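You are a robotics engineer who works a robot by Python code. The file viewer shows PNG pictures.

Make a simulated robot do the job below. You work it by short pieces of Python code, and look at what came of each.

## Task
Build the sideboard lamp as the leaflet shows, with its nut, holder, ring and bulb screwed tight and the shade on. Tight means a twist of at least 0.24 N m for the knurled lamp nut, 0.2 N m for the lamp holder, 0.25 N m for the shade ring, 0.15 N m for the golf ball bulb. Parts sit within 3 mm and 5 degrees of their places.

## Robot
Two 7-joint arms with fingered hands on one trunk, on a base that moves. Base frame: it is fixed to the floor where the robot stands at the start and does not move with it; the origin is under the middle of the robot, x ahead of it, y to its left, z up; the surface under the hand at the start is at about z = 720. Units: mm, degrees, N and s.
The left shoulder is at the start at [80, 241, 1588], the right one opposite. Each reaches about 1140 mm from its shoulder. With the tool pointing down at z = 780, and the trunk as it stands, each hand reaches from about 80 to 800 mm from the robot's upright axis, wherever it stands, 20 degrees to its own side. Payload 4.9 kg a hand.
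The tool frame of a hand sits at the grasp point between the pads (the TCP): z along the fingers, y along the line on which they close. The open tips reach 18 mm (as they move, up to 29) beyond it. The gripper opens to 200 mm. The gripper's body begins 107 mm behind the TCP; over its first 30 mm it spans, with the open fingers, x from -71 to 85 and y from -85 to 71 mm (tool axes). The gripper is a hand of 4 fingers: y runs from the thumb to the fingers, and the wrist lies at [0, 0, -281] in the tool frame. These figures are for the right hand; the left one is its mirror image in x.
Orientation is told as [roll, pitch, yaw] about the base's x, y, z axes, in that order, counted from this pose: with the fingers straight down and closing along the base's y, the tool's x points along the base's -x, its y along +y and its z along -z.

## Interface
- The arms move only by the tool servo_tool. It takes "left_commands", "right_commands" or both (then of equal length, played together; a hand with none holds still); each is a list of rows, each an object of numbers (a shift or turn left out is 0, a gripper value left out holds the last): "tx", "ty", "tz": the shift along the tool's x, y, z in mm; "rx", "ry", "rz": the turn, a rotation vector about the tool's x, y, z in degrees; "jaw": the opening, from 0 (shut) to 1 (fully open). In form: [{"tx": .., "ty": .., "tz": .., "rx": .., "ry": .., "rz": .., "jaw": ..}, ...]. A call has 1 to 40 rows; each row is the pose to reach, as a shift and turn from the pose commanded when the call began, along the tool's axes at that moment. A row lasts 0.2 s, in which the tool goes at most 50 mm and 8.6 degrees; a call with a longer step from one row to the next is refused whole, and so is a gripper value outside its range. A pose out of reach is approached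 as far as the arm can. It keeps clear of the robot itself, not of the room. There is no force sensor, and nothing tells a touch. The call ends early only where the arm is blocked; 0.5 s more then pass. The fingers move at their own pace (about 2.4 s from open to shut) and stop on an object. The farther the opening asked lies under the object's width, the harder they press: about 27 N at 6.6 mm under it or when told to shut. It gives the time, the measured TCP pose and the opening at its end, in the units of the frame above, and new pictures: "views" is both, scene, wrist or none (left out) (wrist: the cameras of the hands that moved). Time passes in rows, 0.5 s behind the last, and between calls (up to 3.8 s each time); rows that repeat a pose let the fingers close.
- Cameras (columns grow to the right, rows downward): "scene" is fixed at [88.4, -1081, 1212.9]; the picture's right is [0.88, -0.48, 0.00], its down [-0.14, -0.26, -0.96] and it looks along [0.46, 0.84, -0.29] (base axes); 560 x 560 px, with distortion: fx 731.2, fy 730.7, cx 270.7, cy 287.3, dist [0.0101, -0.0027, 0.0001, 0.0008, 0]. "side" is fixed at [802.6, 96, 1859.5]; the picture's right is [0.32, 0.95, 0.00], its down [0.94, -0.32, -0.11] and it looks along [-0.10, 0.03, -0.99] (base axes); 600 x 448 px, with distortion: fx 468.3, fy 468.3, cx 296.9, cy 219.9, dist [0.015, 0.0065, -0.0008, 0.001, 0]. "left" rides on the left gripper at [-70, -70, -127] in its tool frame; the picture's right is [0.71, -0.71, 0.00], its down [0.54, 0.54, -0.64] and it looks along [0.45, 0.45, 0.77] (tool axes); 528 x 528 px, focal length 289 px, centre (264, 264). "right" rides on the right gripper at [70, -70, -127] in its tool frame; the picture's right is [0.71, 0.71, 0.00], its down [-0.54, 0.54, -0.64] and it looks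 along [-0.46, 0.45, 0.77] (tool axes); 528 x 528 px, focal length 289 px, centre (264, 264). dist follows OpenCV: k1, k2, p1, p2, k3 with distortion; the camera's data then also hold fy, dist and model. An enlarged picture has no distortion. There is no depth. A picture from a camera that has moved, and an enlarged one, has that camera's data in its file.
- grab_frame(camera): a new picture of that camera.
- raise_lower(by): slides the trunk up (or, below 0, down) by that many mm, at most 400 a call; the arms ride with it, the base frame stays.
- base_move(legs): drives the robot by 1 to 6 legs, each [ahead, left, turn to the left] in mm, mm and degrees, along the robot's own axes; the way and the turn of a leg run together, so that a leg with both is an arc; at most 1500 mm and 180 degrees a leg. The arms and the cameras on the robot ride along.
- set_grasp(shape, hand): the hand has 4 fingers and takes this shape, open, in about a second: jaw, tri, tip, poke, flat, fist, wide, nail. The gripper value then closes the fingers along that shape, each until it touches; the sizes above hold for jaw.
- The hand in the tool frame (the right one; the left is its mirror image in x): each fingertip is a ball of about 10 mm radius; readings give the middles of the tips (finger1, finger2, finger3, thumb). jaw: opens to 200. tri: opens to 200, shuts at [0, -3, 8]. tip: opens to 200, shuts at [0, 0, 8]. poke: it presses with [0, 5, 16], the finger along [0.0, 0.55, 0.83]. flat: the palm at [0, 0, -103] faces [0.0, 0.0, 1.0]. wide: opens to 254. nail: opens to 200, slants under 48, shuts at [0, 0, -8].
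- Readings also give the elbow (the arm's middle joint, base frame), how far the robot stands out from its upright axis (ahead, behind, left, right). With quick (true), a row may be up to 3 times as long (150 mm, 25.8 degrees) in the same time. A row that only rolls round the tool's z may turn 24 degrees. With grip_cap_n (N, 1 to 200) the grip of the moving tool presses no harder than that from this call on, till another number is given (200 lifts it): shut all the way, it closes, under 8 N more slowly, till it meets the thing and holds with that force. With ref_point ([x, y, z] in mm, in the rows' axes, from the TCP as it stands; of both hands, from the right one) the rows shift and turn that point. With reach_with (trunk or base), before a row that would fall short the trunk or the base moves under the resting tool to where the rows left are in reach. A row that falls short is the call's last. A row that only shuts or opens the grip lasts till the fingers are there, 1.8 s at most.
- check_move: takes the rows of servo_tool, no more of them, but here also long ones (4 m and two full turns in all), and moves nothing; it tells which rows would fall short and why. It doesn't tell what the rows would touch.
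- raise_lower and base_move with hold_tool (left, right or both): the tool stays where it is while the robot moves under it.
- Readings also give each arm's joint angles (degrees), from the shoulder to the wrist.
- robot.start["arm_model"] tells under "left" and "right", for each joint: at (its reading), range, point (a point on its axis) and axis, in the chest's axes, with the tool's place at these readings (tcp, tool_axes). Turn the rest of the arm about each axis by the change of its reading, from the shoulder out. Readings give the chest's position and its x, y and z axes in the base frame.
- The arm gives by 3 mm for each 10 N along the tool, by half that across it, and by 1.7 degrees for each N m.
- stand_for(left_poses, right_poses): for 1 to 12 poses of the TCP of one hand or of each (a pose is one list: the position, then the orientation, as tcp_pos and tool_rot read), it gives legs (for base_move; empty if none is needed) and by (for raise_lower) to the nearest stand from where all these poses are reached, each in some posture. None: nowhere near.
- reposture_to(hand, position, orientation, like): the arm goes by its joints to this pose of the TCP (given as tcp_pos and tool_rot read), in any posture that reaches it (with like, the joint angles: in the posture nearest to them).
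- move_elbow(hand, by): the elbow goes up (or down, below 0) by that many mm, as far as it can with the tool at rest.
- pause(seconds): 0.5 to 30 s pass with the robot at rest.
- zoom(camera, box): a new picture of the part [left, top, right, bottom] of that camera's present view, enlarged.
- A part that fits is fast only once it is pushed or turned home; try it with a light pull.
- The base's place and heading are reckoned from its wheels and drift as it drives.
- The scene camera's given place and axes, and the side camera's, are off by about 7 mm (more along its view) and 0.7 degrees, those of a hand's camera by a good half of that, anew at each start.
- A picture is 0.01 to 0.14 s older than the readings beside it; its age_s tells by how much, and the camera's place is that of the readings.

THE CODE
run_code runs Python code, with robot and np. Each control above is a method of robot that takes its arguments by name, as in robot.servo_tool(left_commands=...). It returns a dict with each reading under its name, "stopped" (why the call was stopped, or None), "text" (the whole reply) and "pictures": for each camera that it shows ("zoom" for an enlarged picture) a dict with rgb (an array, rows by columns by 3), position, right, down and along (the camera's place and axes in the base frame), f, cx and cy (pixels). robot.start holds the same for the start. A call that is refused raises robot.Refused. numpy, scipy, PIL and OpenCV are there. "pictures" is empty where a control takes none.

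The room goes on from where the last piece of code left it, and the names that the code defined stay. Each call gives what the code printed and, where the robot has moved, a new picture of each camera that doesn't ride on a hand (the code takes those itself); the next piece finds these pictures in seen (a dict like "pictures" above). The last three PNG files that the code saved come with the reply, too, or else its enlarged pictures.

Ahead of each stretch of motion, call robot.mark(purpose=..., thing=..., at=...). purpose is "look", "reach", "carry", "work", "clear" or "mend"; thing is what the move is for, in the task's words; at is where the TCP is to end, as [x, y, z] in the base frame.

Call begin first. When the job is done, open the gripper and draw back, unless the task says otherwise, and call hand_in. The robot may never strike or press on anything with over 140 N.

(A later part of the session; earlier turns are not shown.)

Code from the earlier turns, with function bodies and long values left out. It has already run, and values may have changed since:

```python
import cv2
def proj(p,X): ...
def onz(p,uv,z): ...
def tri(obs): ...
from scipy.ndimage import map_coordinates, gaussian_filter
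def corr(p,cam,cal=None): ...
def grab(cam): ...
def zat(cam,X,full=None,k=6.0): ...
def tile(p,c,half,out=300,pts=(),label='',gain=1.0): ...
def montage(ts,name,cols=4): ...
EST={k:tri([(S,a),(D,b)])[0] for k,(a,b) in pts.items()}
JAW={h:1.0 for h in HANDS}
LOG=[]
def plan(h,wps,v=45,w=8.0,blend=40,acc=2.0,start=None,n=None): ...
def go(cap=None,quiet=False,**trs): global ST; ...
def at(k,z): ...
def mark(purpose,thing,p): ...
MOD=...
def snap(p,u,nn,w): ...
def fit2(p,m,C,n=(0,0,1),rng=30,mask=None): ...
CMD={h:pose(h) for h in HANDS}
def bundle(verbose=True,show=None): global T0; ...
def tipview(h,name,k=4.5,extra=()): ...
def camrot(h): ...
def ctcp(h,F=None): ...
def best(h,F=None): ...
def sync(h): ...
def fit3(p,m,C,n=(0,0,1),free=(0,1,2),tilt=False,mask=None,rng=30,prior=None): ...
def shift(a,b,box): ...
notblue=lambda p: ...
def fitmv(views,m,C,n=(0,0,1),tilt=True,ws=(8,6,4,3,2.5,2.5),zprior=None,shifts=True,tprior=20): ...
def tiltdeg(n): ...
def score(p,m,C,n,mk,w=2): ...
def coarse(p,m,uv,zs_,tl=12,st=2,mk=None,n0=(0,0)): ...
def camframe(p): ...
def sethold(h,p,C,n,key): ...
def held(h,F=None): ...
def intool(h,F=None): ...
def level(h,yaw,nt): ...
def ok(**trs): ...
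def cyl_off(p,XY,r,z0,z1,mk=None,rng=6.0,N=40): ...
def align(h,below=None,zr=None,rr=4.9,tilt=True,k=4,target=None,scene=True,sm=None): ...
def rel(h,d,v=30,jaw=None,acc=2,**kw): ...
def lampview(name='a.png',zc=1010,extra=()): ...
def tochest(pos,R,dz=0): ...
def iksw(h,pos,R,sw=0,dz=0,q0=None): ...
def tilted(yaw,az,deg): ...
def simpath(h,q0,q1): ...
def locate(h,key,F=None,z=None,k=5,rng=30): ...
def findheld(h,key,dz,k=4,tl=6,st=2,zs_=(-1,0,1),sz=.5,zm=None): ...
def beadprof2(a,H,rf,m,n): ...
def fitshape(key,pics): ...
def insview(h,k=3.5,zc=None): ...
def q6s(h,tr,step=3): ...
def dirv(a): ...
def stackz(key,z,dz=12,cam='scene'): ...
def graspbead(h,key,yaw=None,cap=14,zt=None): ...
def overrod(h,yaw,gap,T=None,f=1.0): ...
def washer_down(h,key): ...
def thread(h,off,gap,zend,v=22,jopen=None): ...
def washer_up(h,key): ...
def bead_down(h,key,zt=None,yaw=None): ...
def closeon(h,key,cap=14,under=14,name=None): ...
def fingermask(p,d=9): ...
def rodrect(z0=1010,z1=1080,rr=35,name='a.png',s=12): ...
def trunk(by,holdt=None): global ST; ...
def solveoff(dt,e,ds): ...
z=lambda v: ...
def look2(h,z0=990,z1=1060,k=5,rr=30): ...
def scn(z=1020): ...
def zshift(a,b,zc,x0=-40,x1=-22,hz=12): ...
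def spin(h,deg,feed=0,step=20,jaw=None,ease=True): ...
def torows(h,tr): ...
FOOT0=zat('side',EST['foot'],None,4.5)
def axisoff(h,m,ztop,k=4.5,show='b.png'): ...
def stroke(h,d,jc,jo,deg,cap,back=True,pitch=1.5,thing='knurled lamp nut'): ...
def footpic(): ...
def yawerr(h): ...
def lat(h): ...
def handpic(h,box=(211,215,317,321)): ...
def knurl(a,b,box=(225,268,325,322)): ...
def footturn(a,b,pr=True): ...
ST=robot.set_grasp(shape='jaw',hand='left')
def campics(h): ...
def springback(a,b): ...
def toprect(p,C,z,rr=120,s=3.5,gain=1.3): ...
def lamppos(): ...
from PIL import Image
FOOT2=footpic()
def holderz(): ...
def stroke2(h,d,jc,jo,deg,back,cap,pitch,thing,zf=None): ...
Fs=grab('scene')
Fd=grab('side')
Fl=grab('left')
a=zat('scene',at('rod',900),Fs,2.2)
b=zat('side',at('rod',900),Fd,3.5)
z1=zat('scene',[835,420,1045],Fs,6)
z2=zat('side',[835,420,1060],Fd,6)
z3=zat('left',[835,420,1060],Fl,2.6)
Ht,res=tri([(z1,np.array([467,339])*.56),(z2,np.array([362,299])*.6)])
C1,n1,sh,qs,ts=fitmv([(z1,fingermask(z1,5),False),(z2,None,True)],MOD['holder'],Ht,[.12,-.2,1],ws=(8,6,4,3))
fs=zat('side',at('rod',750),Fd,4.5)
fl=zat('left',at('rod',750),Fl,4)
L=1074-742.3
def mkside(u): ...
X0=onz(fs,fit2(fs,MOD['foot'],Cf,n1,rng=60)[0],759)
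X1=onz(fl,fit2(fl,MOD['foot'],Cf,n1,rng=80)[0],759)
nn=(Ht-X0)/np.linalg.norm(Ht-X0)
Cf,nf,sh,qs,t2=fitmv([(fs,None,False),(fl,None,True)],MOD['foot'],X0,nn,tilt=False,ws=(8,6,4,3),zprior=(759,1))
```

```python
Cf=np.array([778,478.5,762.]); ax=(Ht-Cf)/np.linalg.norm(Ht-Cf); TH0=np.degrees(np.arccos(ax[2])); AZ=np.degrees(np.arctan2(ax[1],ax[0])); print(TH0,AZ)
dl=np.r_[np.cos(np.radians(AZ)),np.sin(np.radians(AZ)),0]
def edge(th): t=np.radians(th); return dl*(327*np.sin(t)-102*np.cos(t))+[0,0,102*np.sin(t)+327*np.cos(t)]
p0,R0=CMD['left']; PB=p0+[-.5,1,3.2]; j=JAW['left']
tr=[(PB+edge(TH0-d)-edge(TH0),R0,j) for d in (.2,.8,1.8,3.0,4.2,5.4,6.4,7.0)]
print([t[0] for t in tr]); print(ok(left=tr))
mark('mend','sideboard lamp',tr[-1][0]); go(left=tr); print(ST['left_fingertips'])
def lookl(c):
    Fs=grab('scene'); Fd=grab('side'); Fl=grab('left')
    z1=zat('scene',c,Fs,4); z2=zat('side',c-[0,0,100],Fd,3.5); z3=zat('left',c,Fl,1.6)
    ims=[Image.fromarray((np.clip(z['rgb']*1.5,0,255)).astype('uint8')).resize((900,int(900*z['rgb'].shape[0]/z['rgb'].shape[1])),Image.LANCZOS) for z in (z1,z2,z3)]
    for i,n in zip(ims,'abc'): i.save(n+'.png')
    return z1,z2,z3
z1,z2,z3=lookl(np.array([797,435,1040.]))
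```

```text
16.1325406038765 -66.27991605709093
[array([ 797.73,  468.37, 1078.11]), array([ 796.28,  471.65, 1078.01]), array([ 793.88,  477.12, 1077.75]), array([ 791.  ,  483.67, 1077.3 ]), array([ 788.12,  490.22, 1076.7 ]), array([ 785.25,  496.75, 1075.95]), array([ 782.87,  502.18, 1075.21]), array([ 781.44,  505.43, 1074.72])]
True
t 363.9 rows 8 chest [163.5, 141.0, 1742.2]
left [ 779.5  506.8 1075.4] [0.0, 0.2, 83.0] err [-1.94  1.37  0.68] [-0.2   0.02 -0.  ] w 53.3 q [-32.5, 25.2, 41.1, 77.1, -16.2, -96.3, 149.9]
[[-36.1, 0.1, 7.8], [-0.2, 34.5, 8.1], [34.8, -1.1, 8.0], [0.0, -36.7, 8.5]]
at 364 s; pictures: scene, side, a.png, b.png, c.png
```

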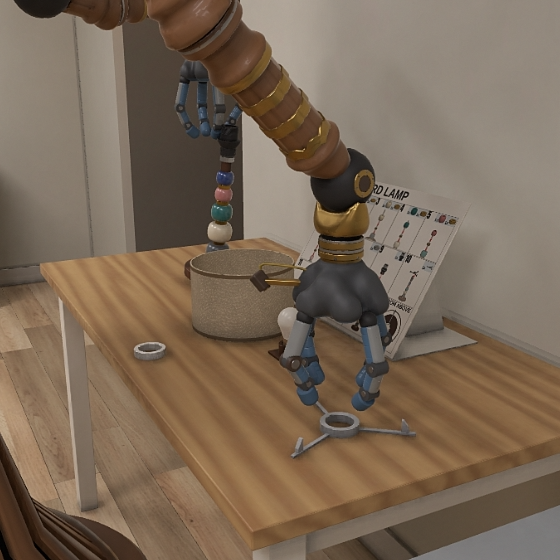

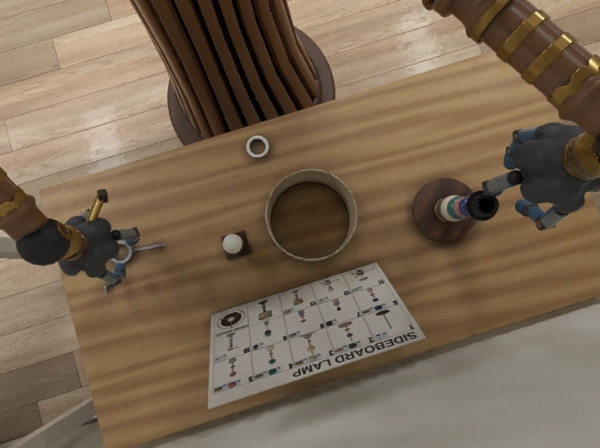

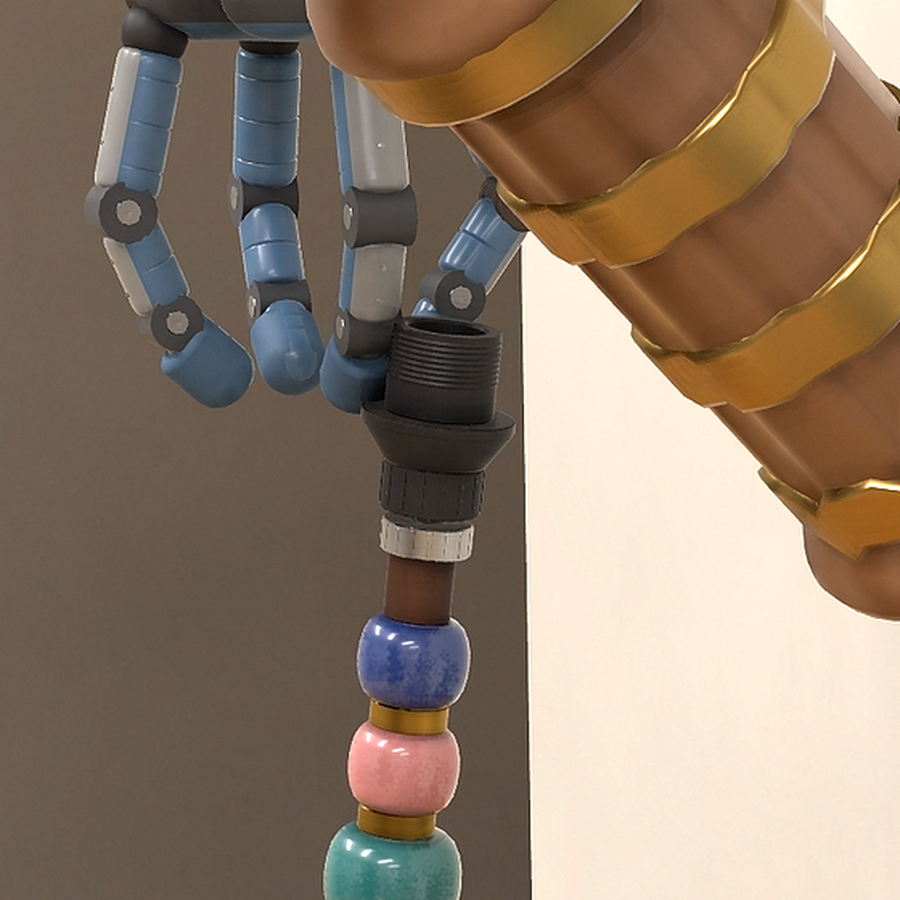

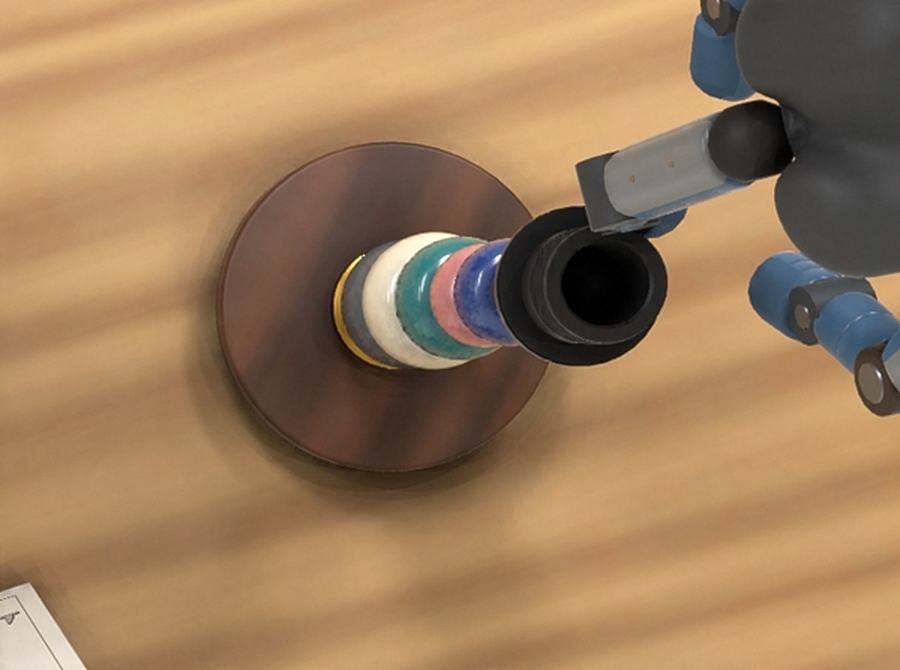

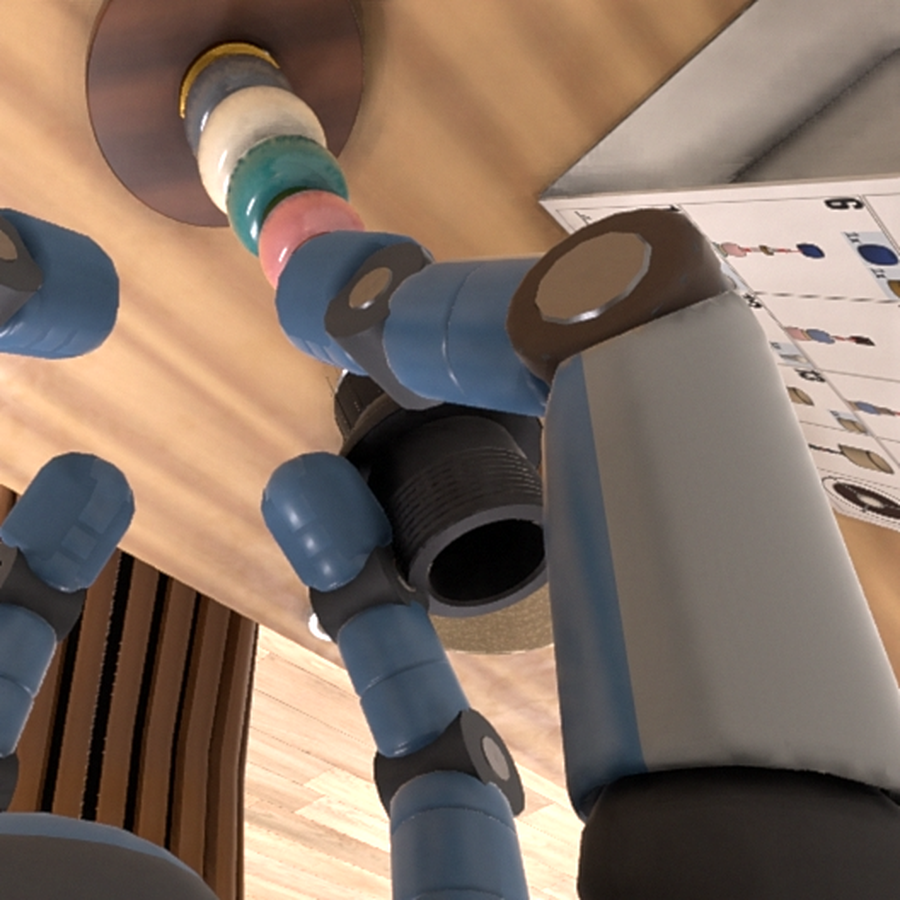

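```python
def lampaxis(Hg,Cg,zf):
    Fs=grab('scene'); Fd=grab('side'); n=(Hg-Cg)/np.linalg.norm(Hg-Cg)
    s1=zat('scene',Hg-n*20,Fs,6); s2=zat('side',Hg-n*15,Fd,6); fs=zat('side',Cg,Fd,4.5)
    u1,p1,q1,_=fit2(s1,MOD['holder'],Hg,n,rng=45,mask=fingermask(s1,5)); u2,p2,q2,_=fit2(s2,MOD['holder'],Hg,n,rng=60)
    H,res=tri([(s1,u1),(s2,u2)]); u3,p3,q3,_=fit2(fs,MOD['foot'],Cg,n,rng=40); C=onz(fs,u3,zf)
    n=(H-C)/np.linalg.norm(H-C); th=np.degrees(np.arccos(n[2])); az=np.degrees(np.arctan2(n[1],n[0])); print('top',H,res,'foot',C,'lean %.1f az %.0f len %.1f'%(th,az,np.linalg.norm(H-C)),round(q1,2),round(q2,2),round(q3,2))
    montage([tile(s,p.mean(0),int((p.max(0)-p.min(0)).max()*.7+5),400,[(p,'red')],'',1.5) for s,p in((s1,p1),(s2,p2),(fs,p3))],'a.png',3)
    return H,C,th,az
H2,C2,th2,az2=lampaxis(Ht+[-17,39,0],np.array([776.,482,754]),754)
```

```text
top [ 797.62  436.62 1082.83] [0.3, 0.3] foot [774.38 480.07 754.  ] lean 8.5 az -62 len 332.5 0.59 0.77 0.82
at 364 s; pictures: a.png
```

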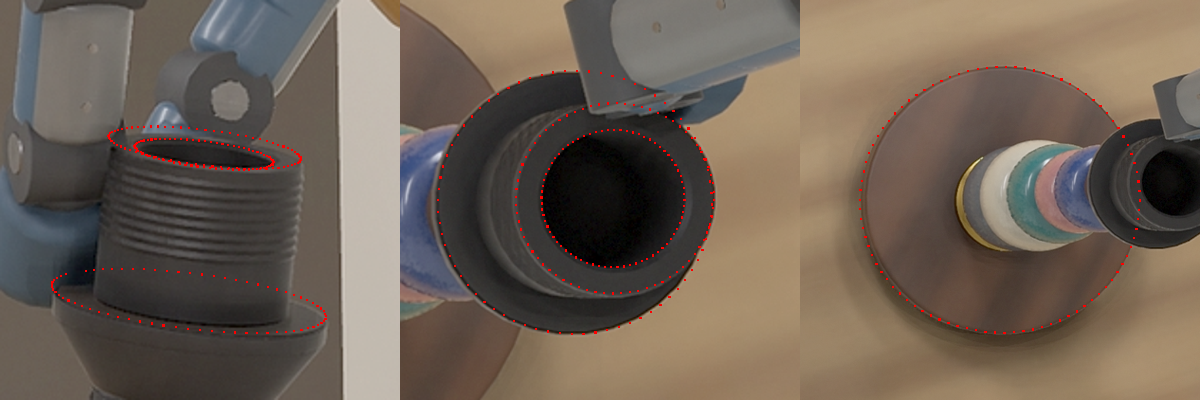

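```python
dl=np.r_[np.cos(np.radians(az2)),np.sin(np.radians(az2)),0]
p0,R0=CMD['left']; j=JAW['left']
ds=(.3,1.1,2.3,3.6,4.9,6.0,6.9,7.6,8.1,8.6,9.1,9.6); lf=(0,0,0,0,.3,.8,1.4,2,2.6,3.4,4.6,6)
tr=[(p0+edge(th2-d)-edge(th2)+[0,0,l],R0,j) for d,l in zip(ds,lf)]
print(tr[-1][0]); print(ok(left=tr))
mark('mend','sideboard lamp',tr[-1][0]); go(left=tr); print(ST['left_fingertips'])
z1,z2,z3=lookl(np.array([773,483,1040.]))
```

```text
[ 755.15  554.56 1067.24]
True
t 366.7 rows 12 chest [163.1, 140.5, 1742.1]
left [ 752.4  554.6 1066.2] [0.1, -0.3, 82.5] err [-2.75  0.04 -1.04] [ 0.31  0.06 -0.5 ] w 53.4 q [-29.3, 23.1, 42.0, 78.8, -15.4, -96.1, 145.0]
[[-36.1, 0.1, 7.8], [-0.2, 34.5, 8.1], [39.0, -0.1, 9.1], [0.0, -36.7, 8.5]]
at 367 s; pictures: scene, side, a.png, b.png, c.png
```

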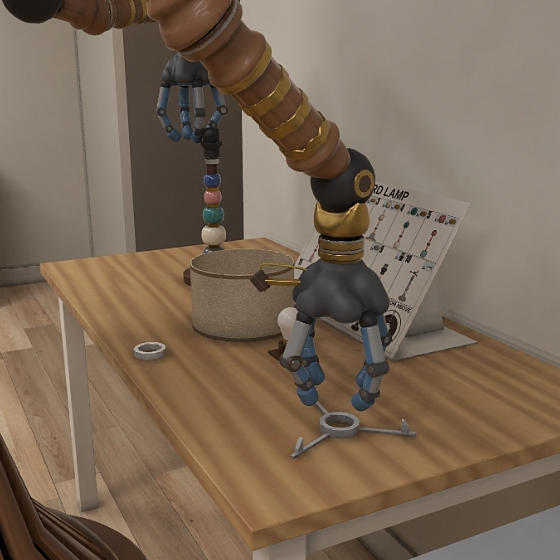

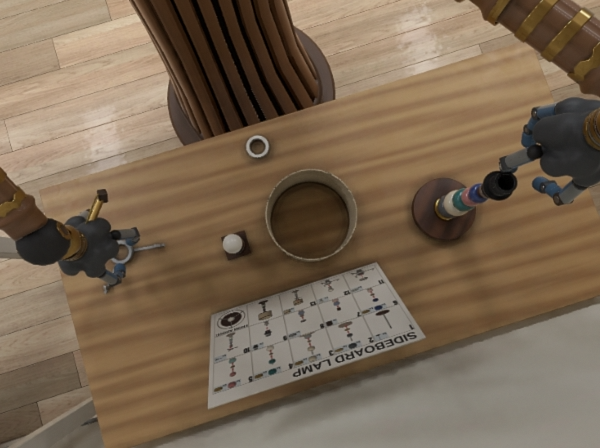

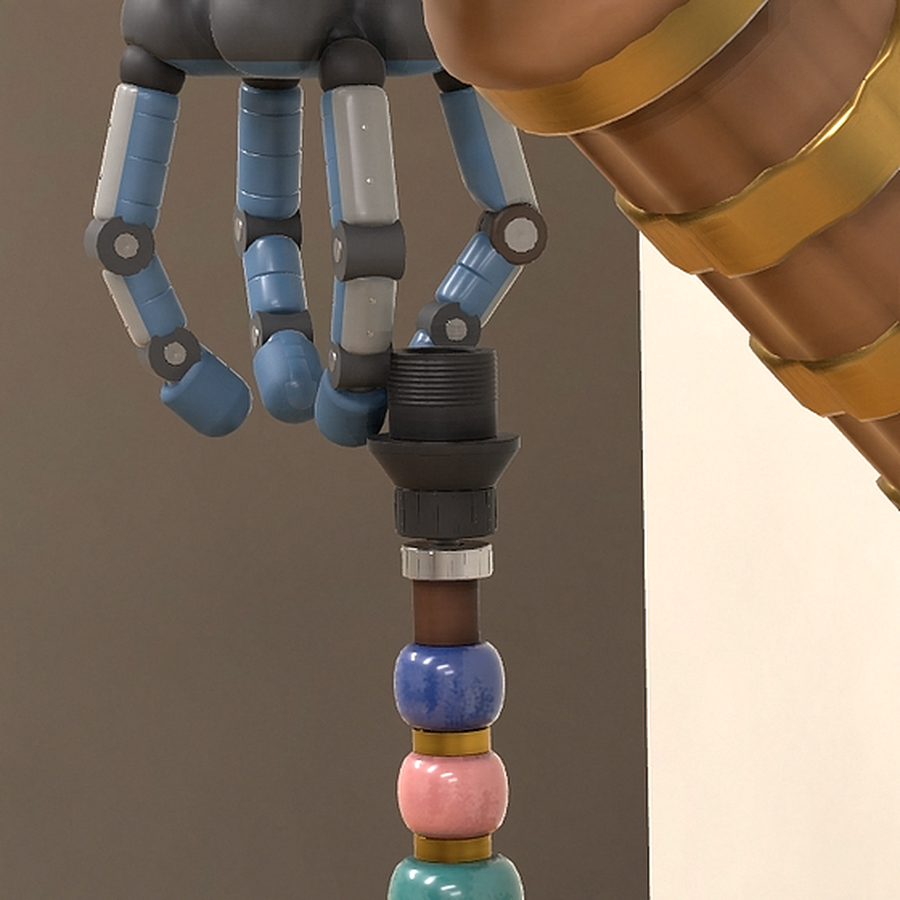

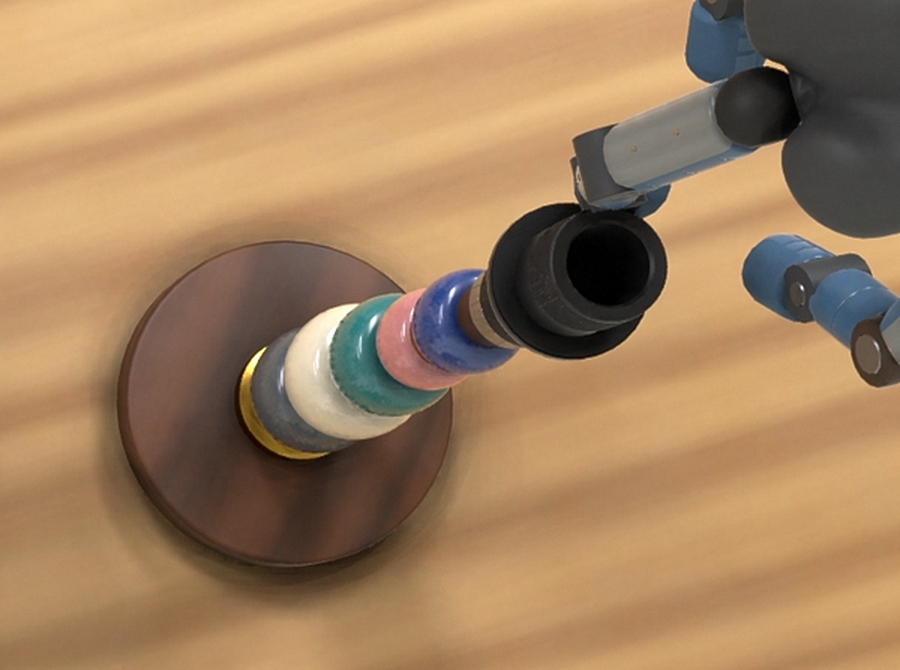

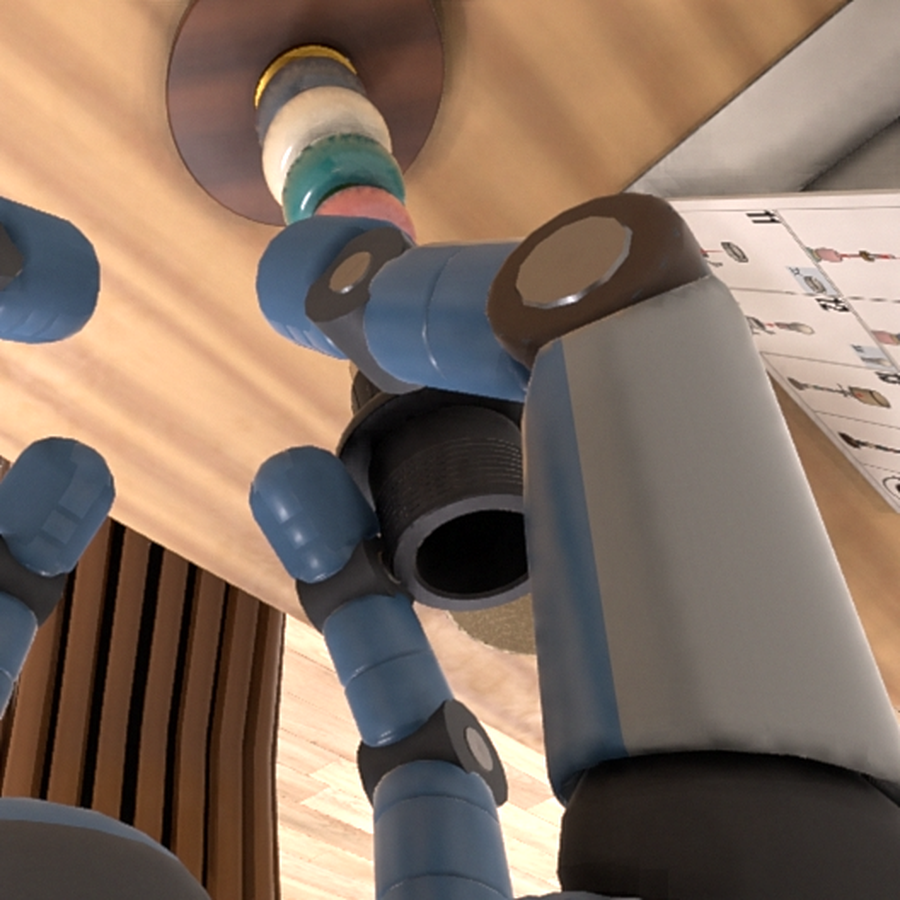

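```python
H3,C3,th3,az3=lampaxis(np.array([770,487,1074.]),np.array([771.,485,742.3]),742.3)
F0=EST['foot'].copy(); R0d=EST['rod'].copy()
def footturn2(a,ca,b,cb):
    def pol(p,c):
        c=onz(p,fit2(p,MOD['foot'],c,rng=14)[0],742.3); an=np.radians(np.arange(0,360,.25)); rr=np.arange(36,70,.5)
        X=c+np.stack([np.outer(rr,np.cos(an)),np.outer(rr,np.sin(an)),np.zeros((len(rr),len(an)))],-1); uv=proj(p,X.reshape(-1,3)).reshape(len(rr),-1,2).astype(np.float32)
        g=cv2.remap(cv2.GaussianBlur(p['rgb'].astype(np.float32),(0,0),1.2),uv[...,0],uv[...,1],cv2.INTER_LINEAR); g=np.log(g[...,0]+3)
        return c,g-gaussian_filter(g,(0,40),mode='wrap')
    ca,A=pol(a,ca);cb,Bq=pol(b,cb); an=np.arange(0,360,.25); v=(an>150)|(an<50); ks=np.arange(-720,720,2); sc=[]
    for k in ks:
        m=v&np.roll(v,k); sc.append(np.corrcoef(np.roll(A,k,1)[:,m].ravel(),Bq[:,m].ravel())[0,1])
    sc=np.array(sc); i=sc.argmax(); far=np.abs(ks-ks[i])>60; print('foot turned %.1f q %.2f (next %.1f q %.2f) moved'%(ks[i]/4,sc[i],ks[far][sc[far].argmax()]/4,sc[far].max()),(cb-ca)[:2]); return ks[i]/4,cb
fp=zat('side',C3,None,4.5); footturn2(FOOT2,F0,fp,C3); footturn2(FOOT0,F0,fp,C3)
EST['rod']=np.r_[C3[:2]+(R0d-F0)[:2],R0d[2]]; EST['foot']=np.r_[C3[:2],F0[2]]; print(EST['rod'])
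rodrect(975,1095,45,'b.png',8); print(holderz())
montage([tile(FOOT2,(300,224),224,600,[],'',1.6),tile(fp,(300,224),224,600,[],'',1.6)],'c.png',2)
```

```text
top [ 769.58  485.65 1074.94] [2.2, 2.2] foot [771.01 483.83 742.3 ] lean 0.4 az 128 len 332.6 0.6 0.9 0.83
foot turned 5.0 q 0.64 (next 75.0 q 0.27) moved [-27.37  18.83]
foot turned 5.5 q 0.59 (next 71.0 q 0.27) moved [-27.95  19.34]
[ 770.33  484.31 1025.1 ]
1027.9
at 367 s; pictures: a.png, b.png, c.png
```

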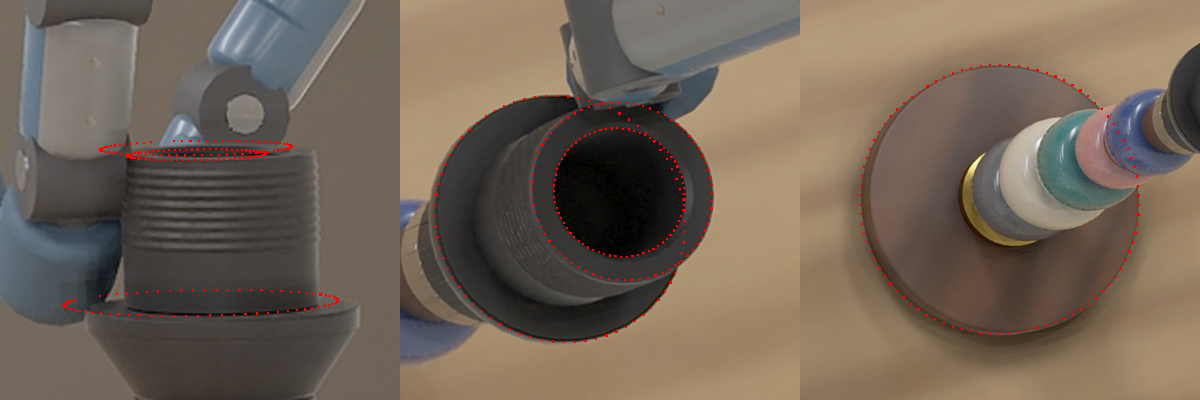

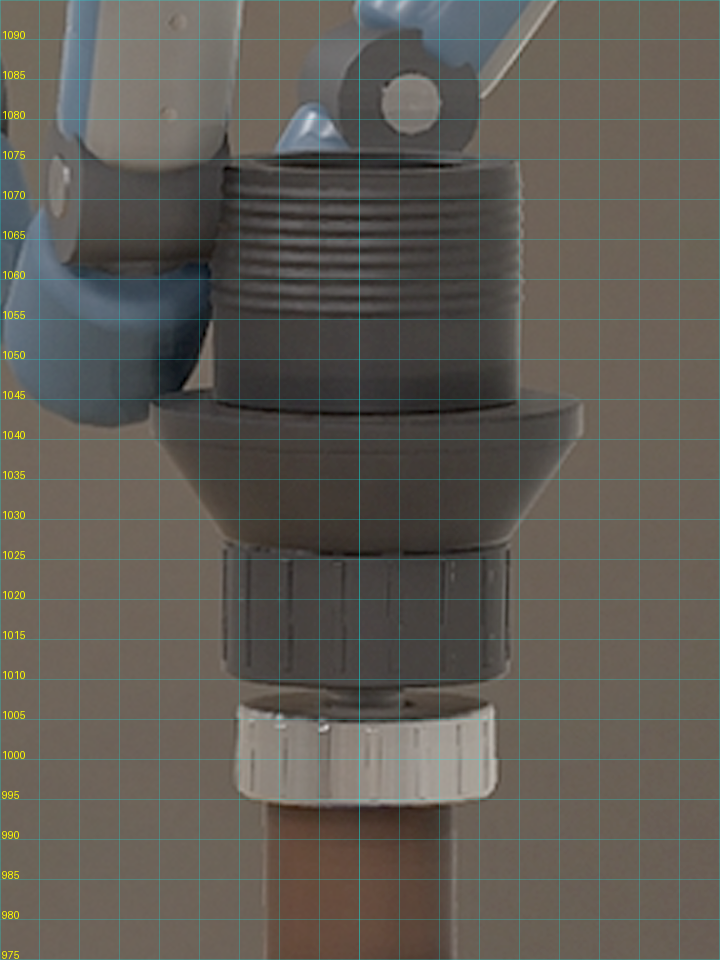

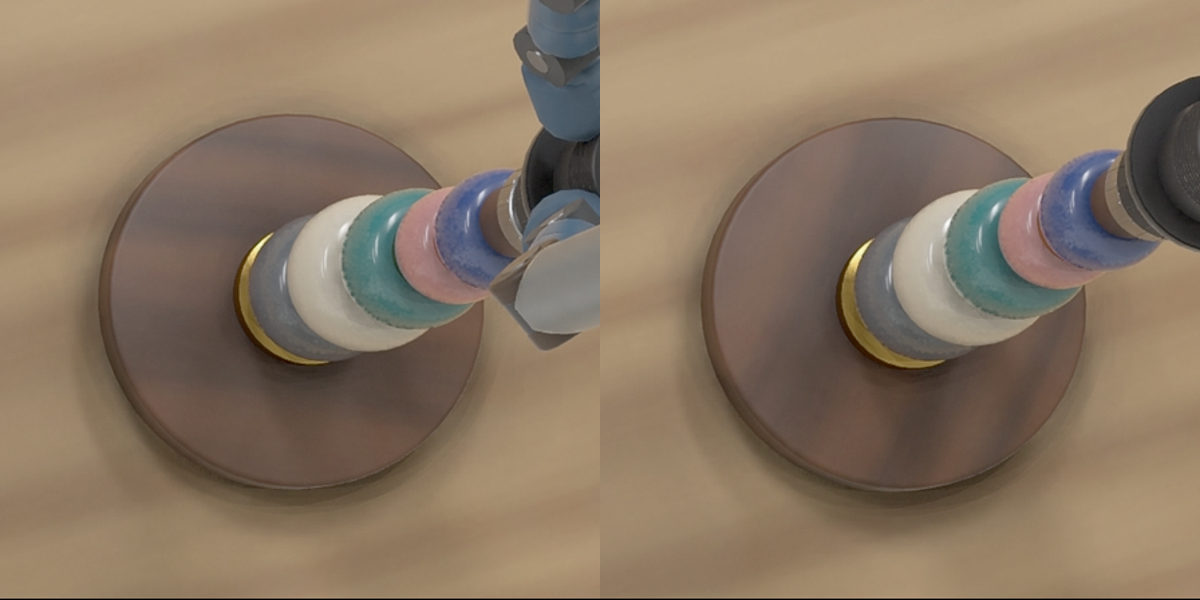

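```python
def foottop(p,c,s=4):
    c=onz(p,fit2(p,MOD['foot'],c,rng=14)[0],742.3); g=np.arange(-76,76,1/s); X=c+np.stack([-g[:,None]+0*g[None],-g[None]+0*g[:,None],np.zeros((len(g),len(g)))],-1)
    uv=proj(p,X.reshape(-1,3)).reshape(len(g),len(g),2).astype(np.float32); return cv2.remap(p['rgb'].astype(np.float32),uv[...,0],uv[...,1],cv2.INTER_CUBIC)
def grain(im,s=4):
    n=im.shape[0]; yy,xx=np.mgrid[:n,:n]; r=np.hypot(xx-n/2,yy-n/2)/s; b=cv2.GaussianBlur(im,(0,0),2); rr=b[...,0]/(b[...,1]+1); m=(r>33)&(r<71)&(rr>1.1)&(rr<1.6)&(b[...,0]<135)&(b[...,2]/(b[...,1]+1)>.72)&(b[...,2]/(b[...,1]+1)<1.05)
    m=cv2.erode(cv2.morphologyEx(m.astype('uint8'),cv2.MORPH_OPEN,np.ones((15,15))),np.ones((13,13))).astype(np.float32); g=np.log(b[...,0]+3)
    G=lambda x,sg:cv2.GaussianBlur(x,(0,0),sg); return (G(g*m,2.5)/(G(m,2.5)+1e-6)-G(g*m,16)/(G(m,16)+1e-6))*m,m
def gturn(a,ca,b,cb,show=None):
    A,ma=grain(foottop(a,ca)); B,mb=grain(foottop(b,cb)); n=A.shape[0]; ks=np.arange(-180,180,1.); sc=[]
    for k in ks:
        M=cv2.getRotationMatrix2D((n/2,n/2),k,1); Ar=cv2.warpAffine(A,M,(n,n)); m=(cv2.warpAffine(ma,M,(n,n))>.99)&(mb>0); sc.append(np.corrcoef(Ar[m],B[m])[0,1])
    sc=np.array(sc); pk=[i for i in range(360) if sc[i]==max(sc[(i+np.arange(-8,9))%360])]; pk.sort(key=lambda i:-sc[i]); print([(ks[i],round(sc[i],2)) for i in pk[:4]])
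    if show:
        M=cv2.getRotationMatrix2D((n/2,n/2),ks[pk[0]],1); Image.fromarray(np.clip(128+np.hstack([cv2.warpAffine(A,M,(n,n)),B])*1200,0,255).astype('uint8')).save(show)
    return ks[pk[0]]
gturn(FOOT0,F0,FOOT2,F0); gturn(FOOT2,F0,fp,C3,'a.png'); gturn(FOOT0,F0,fp,C3)
Fd=grab('side'); 
zz=corr(robot.zoom(camera='side',box=[205,300,305,375])['pictures']['zoom'],'side'); Image.fromarray(zz['rgb']).rotate(165,Image.BICUBIC).resize((1200,896),Image.LANCZOS).save('b.png')
zz=corr(robot.zoom(camera='scene',box=[365,230,458,323])['pictures']['zoom'],'scene'); Image.fromarray(zz['rgb']).resize((1000,1000),Image.LANCZOS).save('c.png')
```

```text
[(np.float64(0.0), np.float64(0.8)), (np.float64(176.0), np.float64(0.24)), (np.float64(123.0), np.float64(0.12)), (np.float64(-67.0), np.float64(0.08))]
[(np.float64(6.0), np.float64(0.51)), (np.float64(-86.0), np.float64(0.23)), (np.float64(-107.0), np.float64(0.23)), (np.float64(-45.0), np.float64(0.21))]
[(np.float64(6.0), np.float64(0.59)), (np.float64(-114.0), np.float64(0.2)), (np.float64(49.0), np.float64(0.18)), (np.float64(-90.0), np.float64(0.17))]
at 367 s; pictures: a.png, b.png, c.png
```

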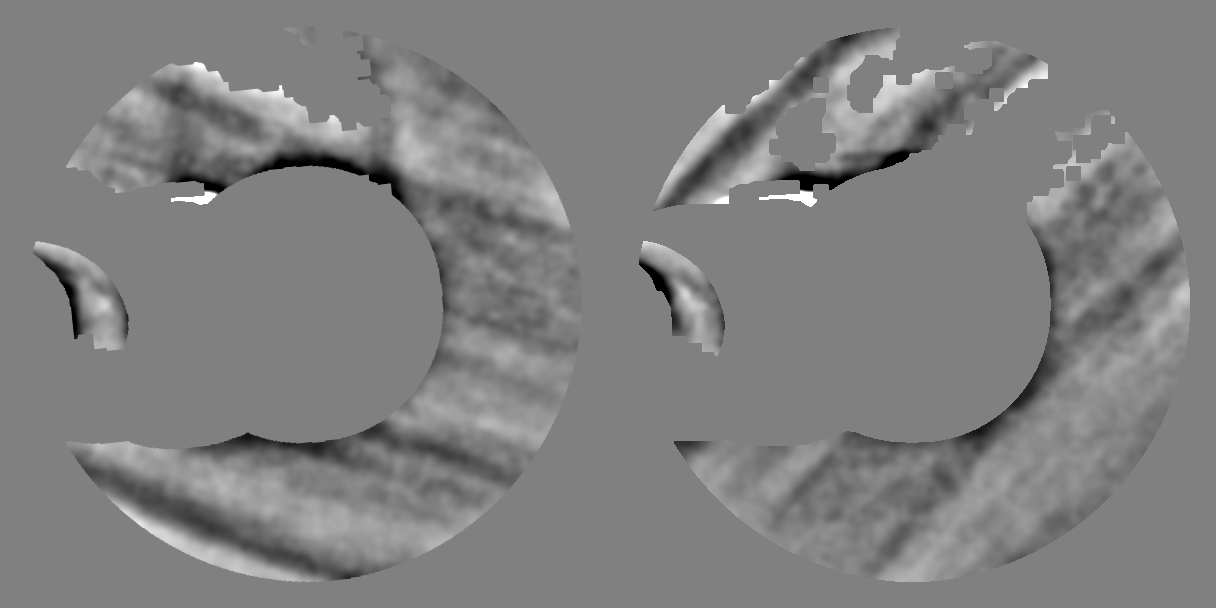

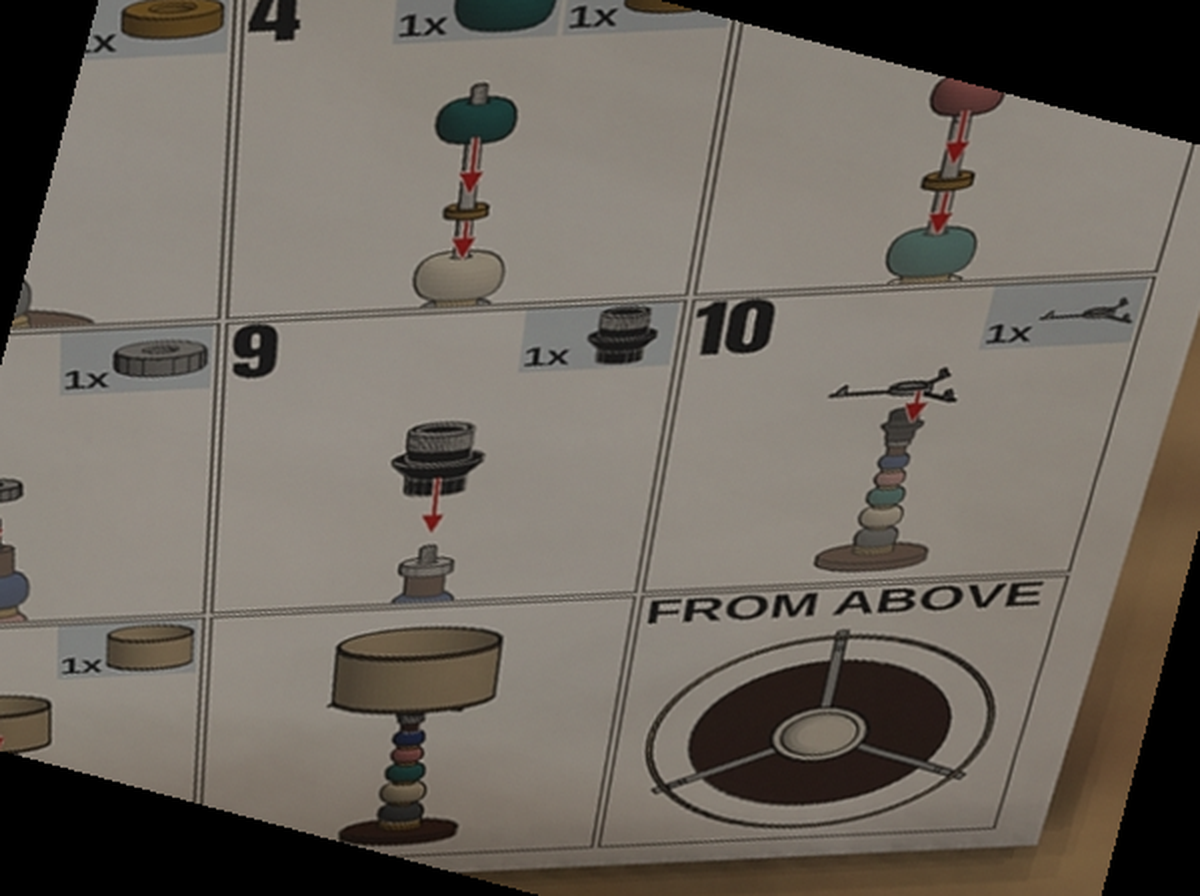

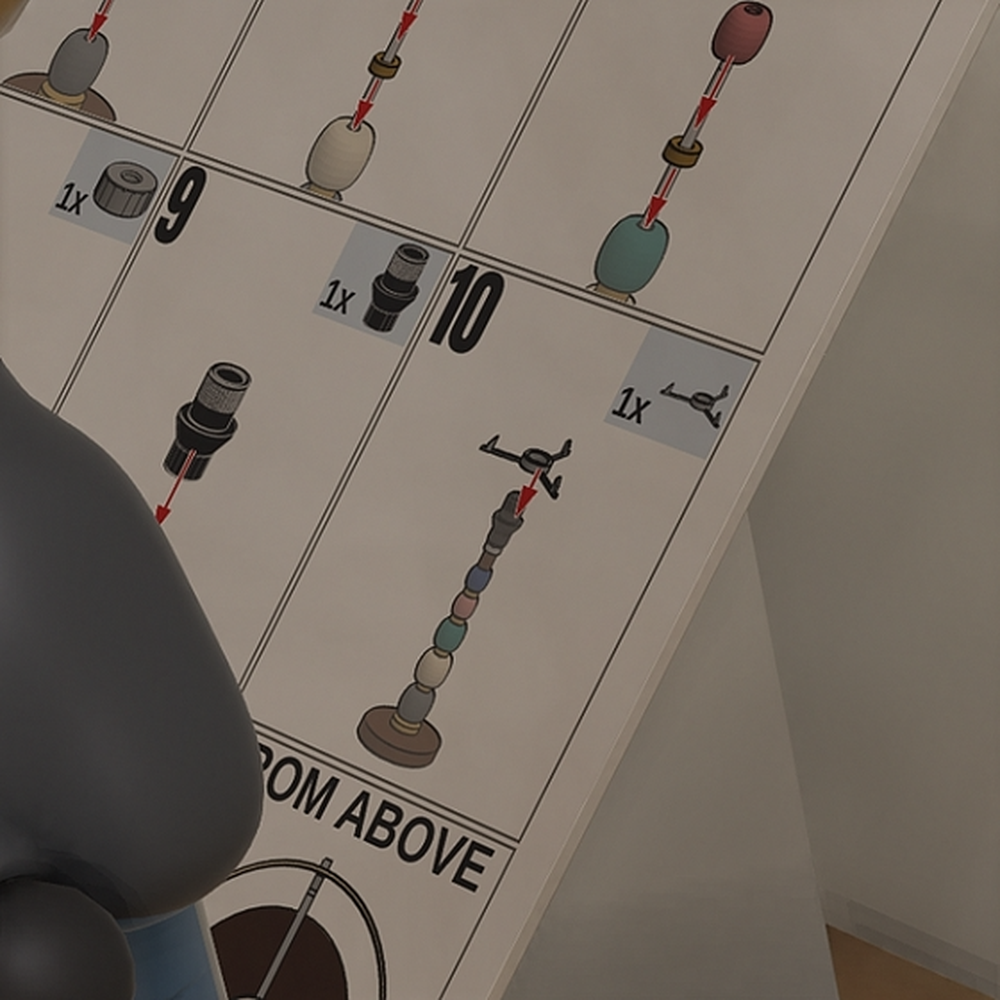

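```python
EST['rod'][:2]=[771.2,484.2]
p0,R0=CMD['left']; tgt=np.r_[EST['rod'][:2]+[1.2,1.2],1104]
tr=plan('left',[dict(p=p0+[-5,5,10],blend=5),dict(p=p0+[-4,2,46],blend=14),dict(p=tgt+[-3,12,9],jaw=.34,blend=10),dict(p=tgt,jaw=.37)],v=24)
for t in tr: print(t[0],round(t[2],2))
print(ok(left=tr)); mark('mend','sideboard lamp',tgt); go(left=tr)
print(best('left')[0]); off=axisoff('left',MOD['holder'],1074.6); rodrect(975,1110,55,'a.png',7)
print(cyl_off(zat('scene',at('rod',985),None,6),EST['rod'],11.9,975,993)[0])
```

```text
[ 752.71  557.01 1072.13] 0.26
[ 750.49  558.56 1089.3 ] 0.26
[ 752.64  551.71 1111.12] 0.26
[ 759.61  529.13 1113.13] 0.3
[ 766.68  506.22 1113.03] 0.33
[ 771.23  490.1  1107.52] 0.36
[ 772.4  485.4 1104. ] 0.37
True
t 368.4 rows 7 chest [165.7, 139.2, 1741.9]
left [ 773.   484.3 1104.2] [0.3, -0.1, 82.9] err [ 0.6 -1.1  0.2] [ 0.14  0.29 -0.1 ] w 74.2 q [-36.3, 24.4, 42.0, 82.7, -16.4, -100.8, 151.2]
[ 772.07  484.86 1103.73]
axis off [-1.36 -1.19] q 0.77 tcp z 1103.7
-0.4000000000000199
at 368 s; pictures: scene, side, b.png, a.png
```

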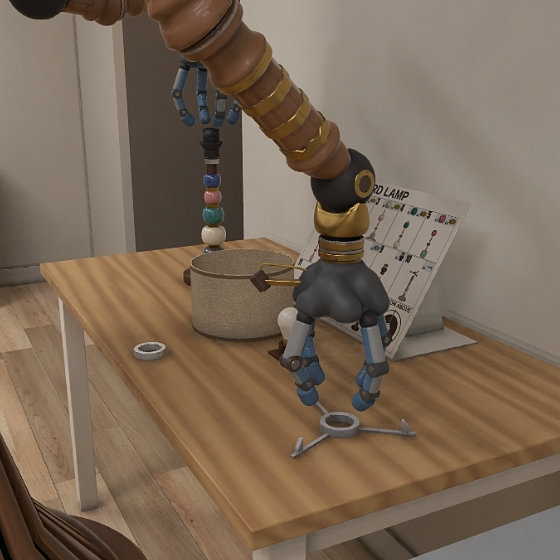

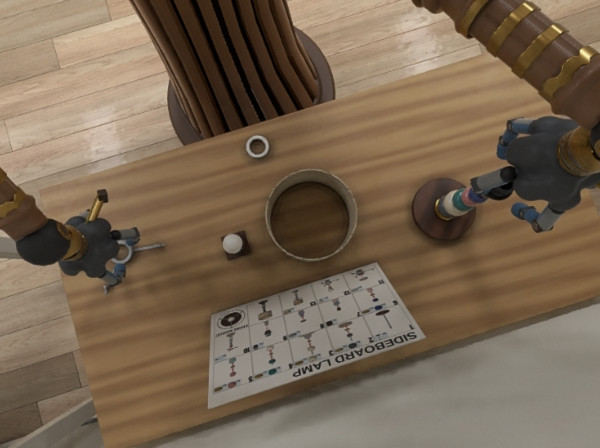

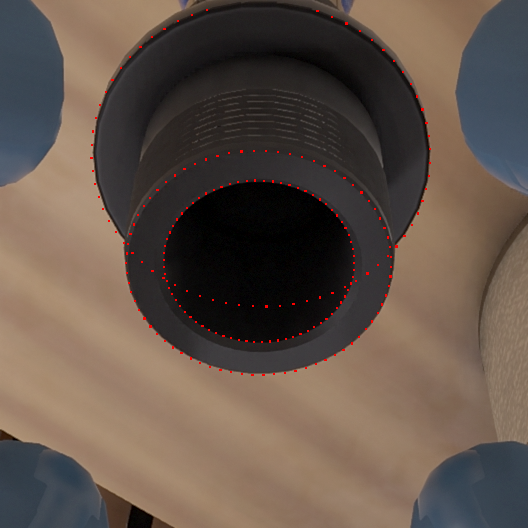

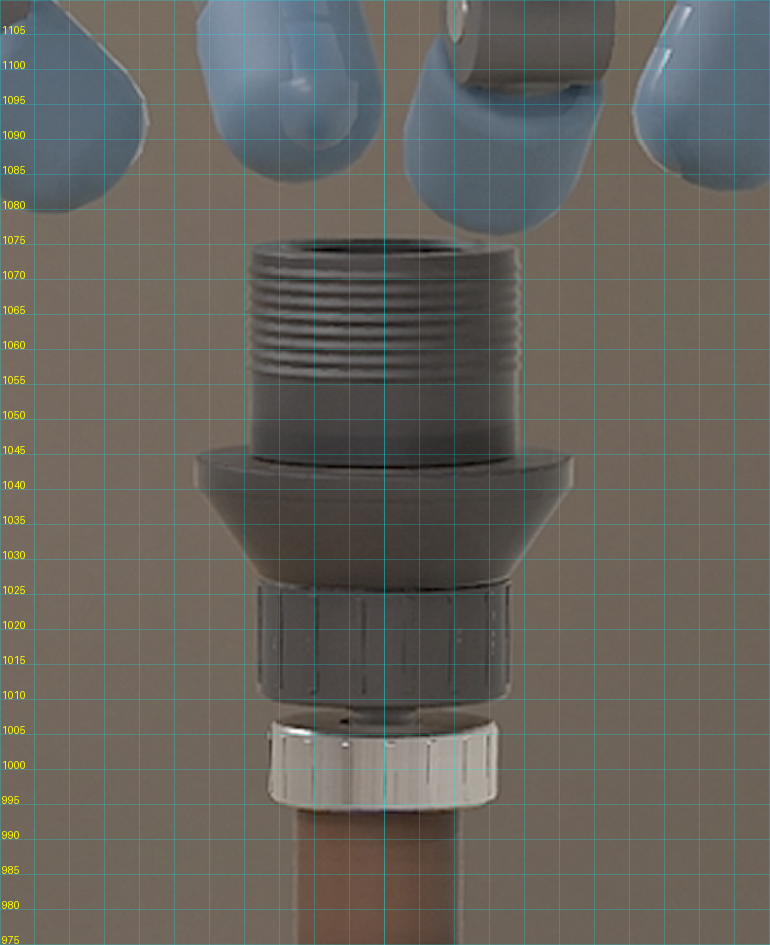

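```python
p0,R0=CMD['left']; tgt=np.r_[p0[:2]+[-1.1,-.8],1035]
tr=plan('left',[dict(p=tgt,jaw=.35)],v=24)
mark('mend','sideboard lamp',tgt); go(left=tr)
print(best('left')[0]-at('rod',0)); rodrect(975,1110,55,'a.png',7)
FOOT3=zat('side',EST['foot'],None,4.5)
F=grab('left'); B=zat('left',at('rod',1050),F,2.2); tile(B,(264,264),264,800,[],'',1.6).save('b.png')
```

```text
t 369.7 rows 5 chest [165.7, 139.3, 1741.9]
left [ 770.9  482.9 1035.6] [0.3, 0.0, 82.9] err [-0.4 -1.7  0.6] [ 0.04  0.3  -0.1 ] w 68.5 q [-35.4, 23.5, 42.4, 74.0, -15.7, -91.9, 152.5]
[  -0.03   -1.59 1035.4 ]
at 370 s; pictures: scene, side, a.png, b.png
```

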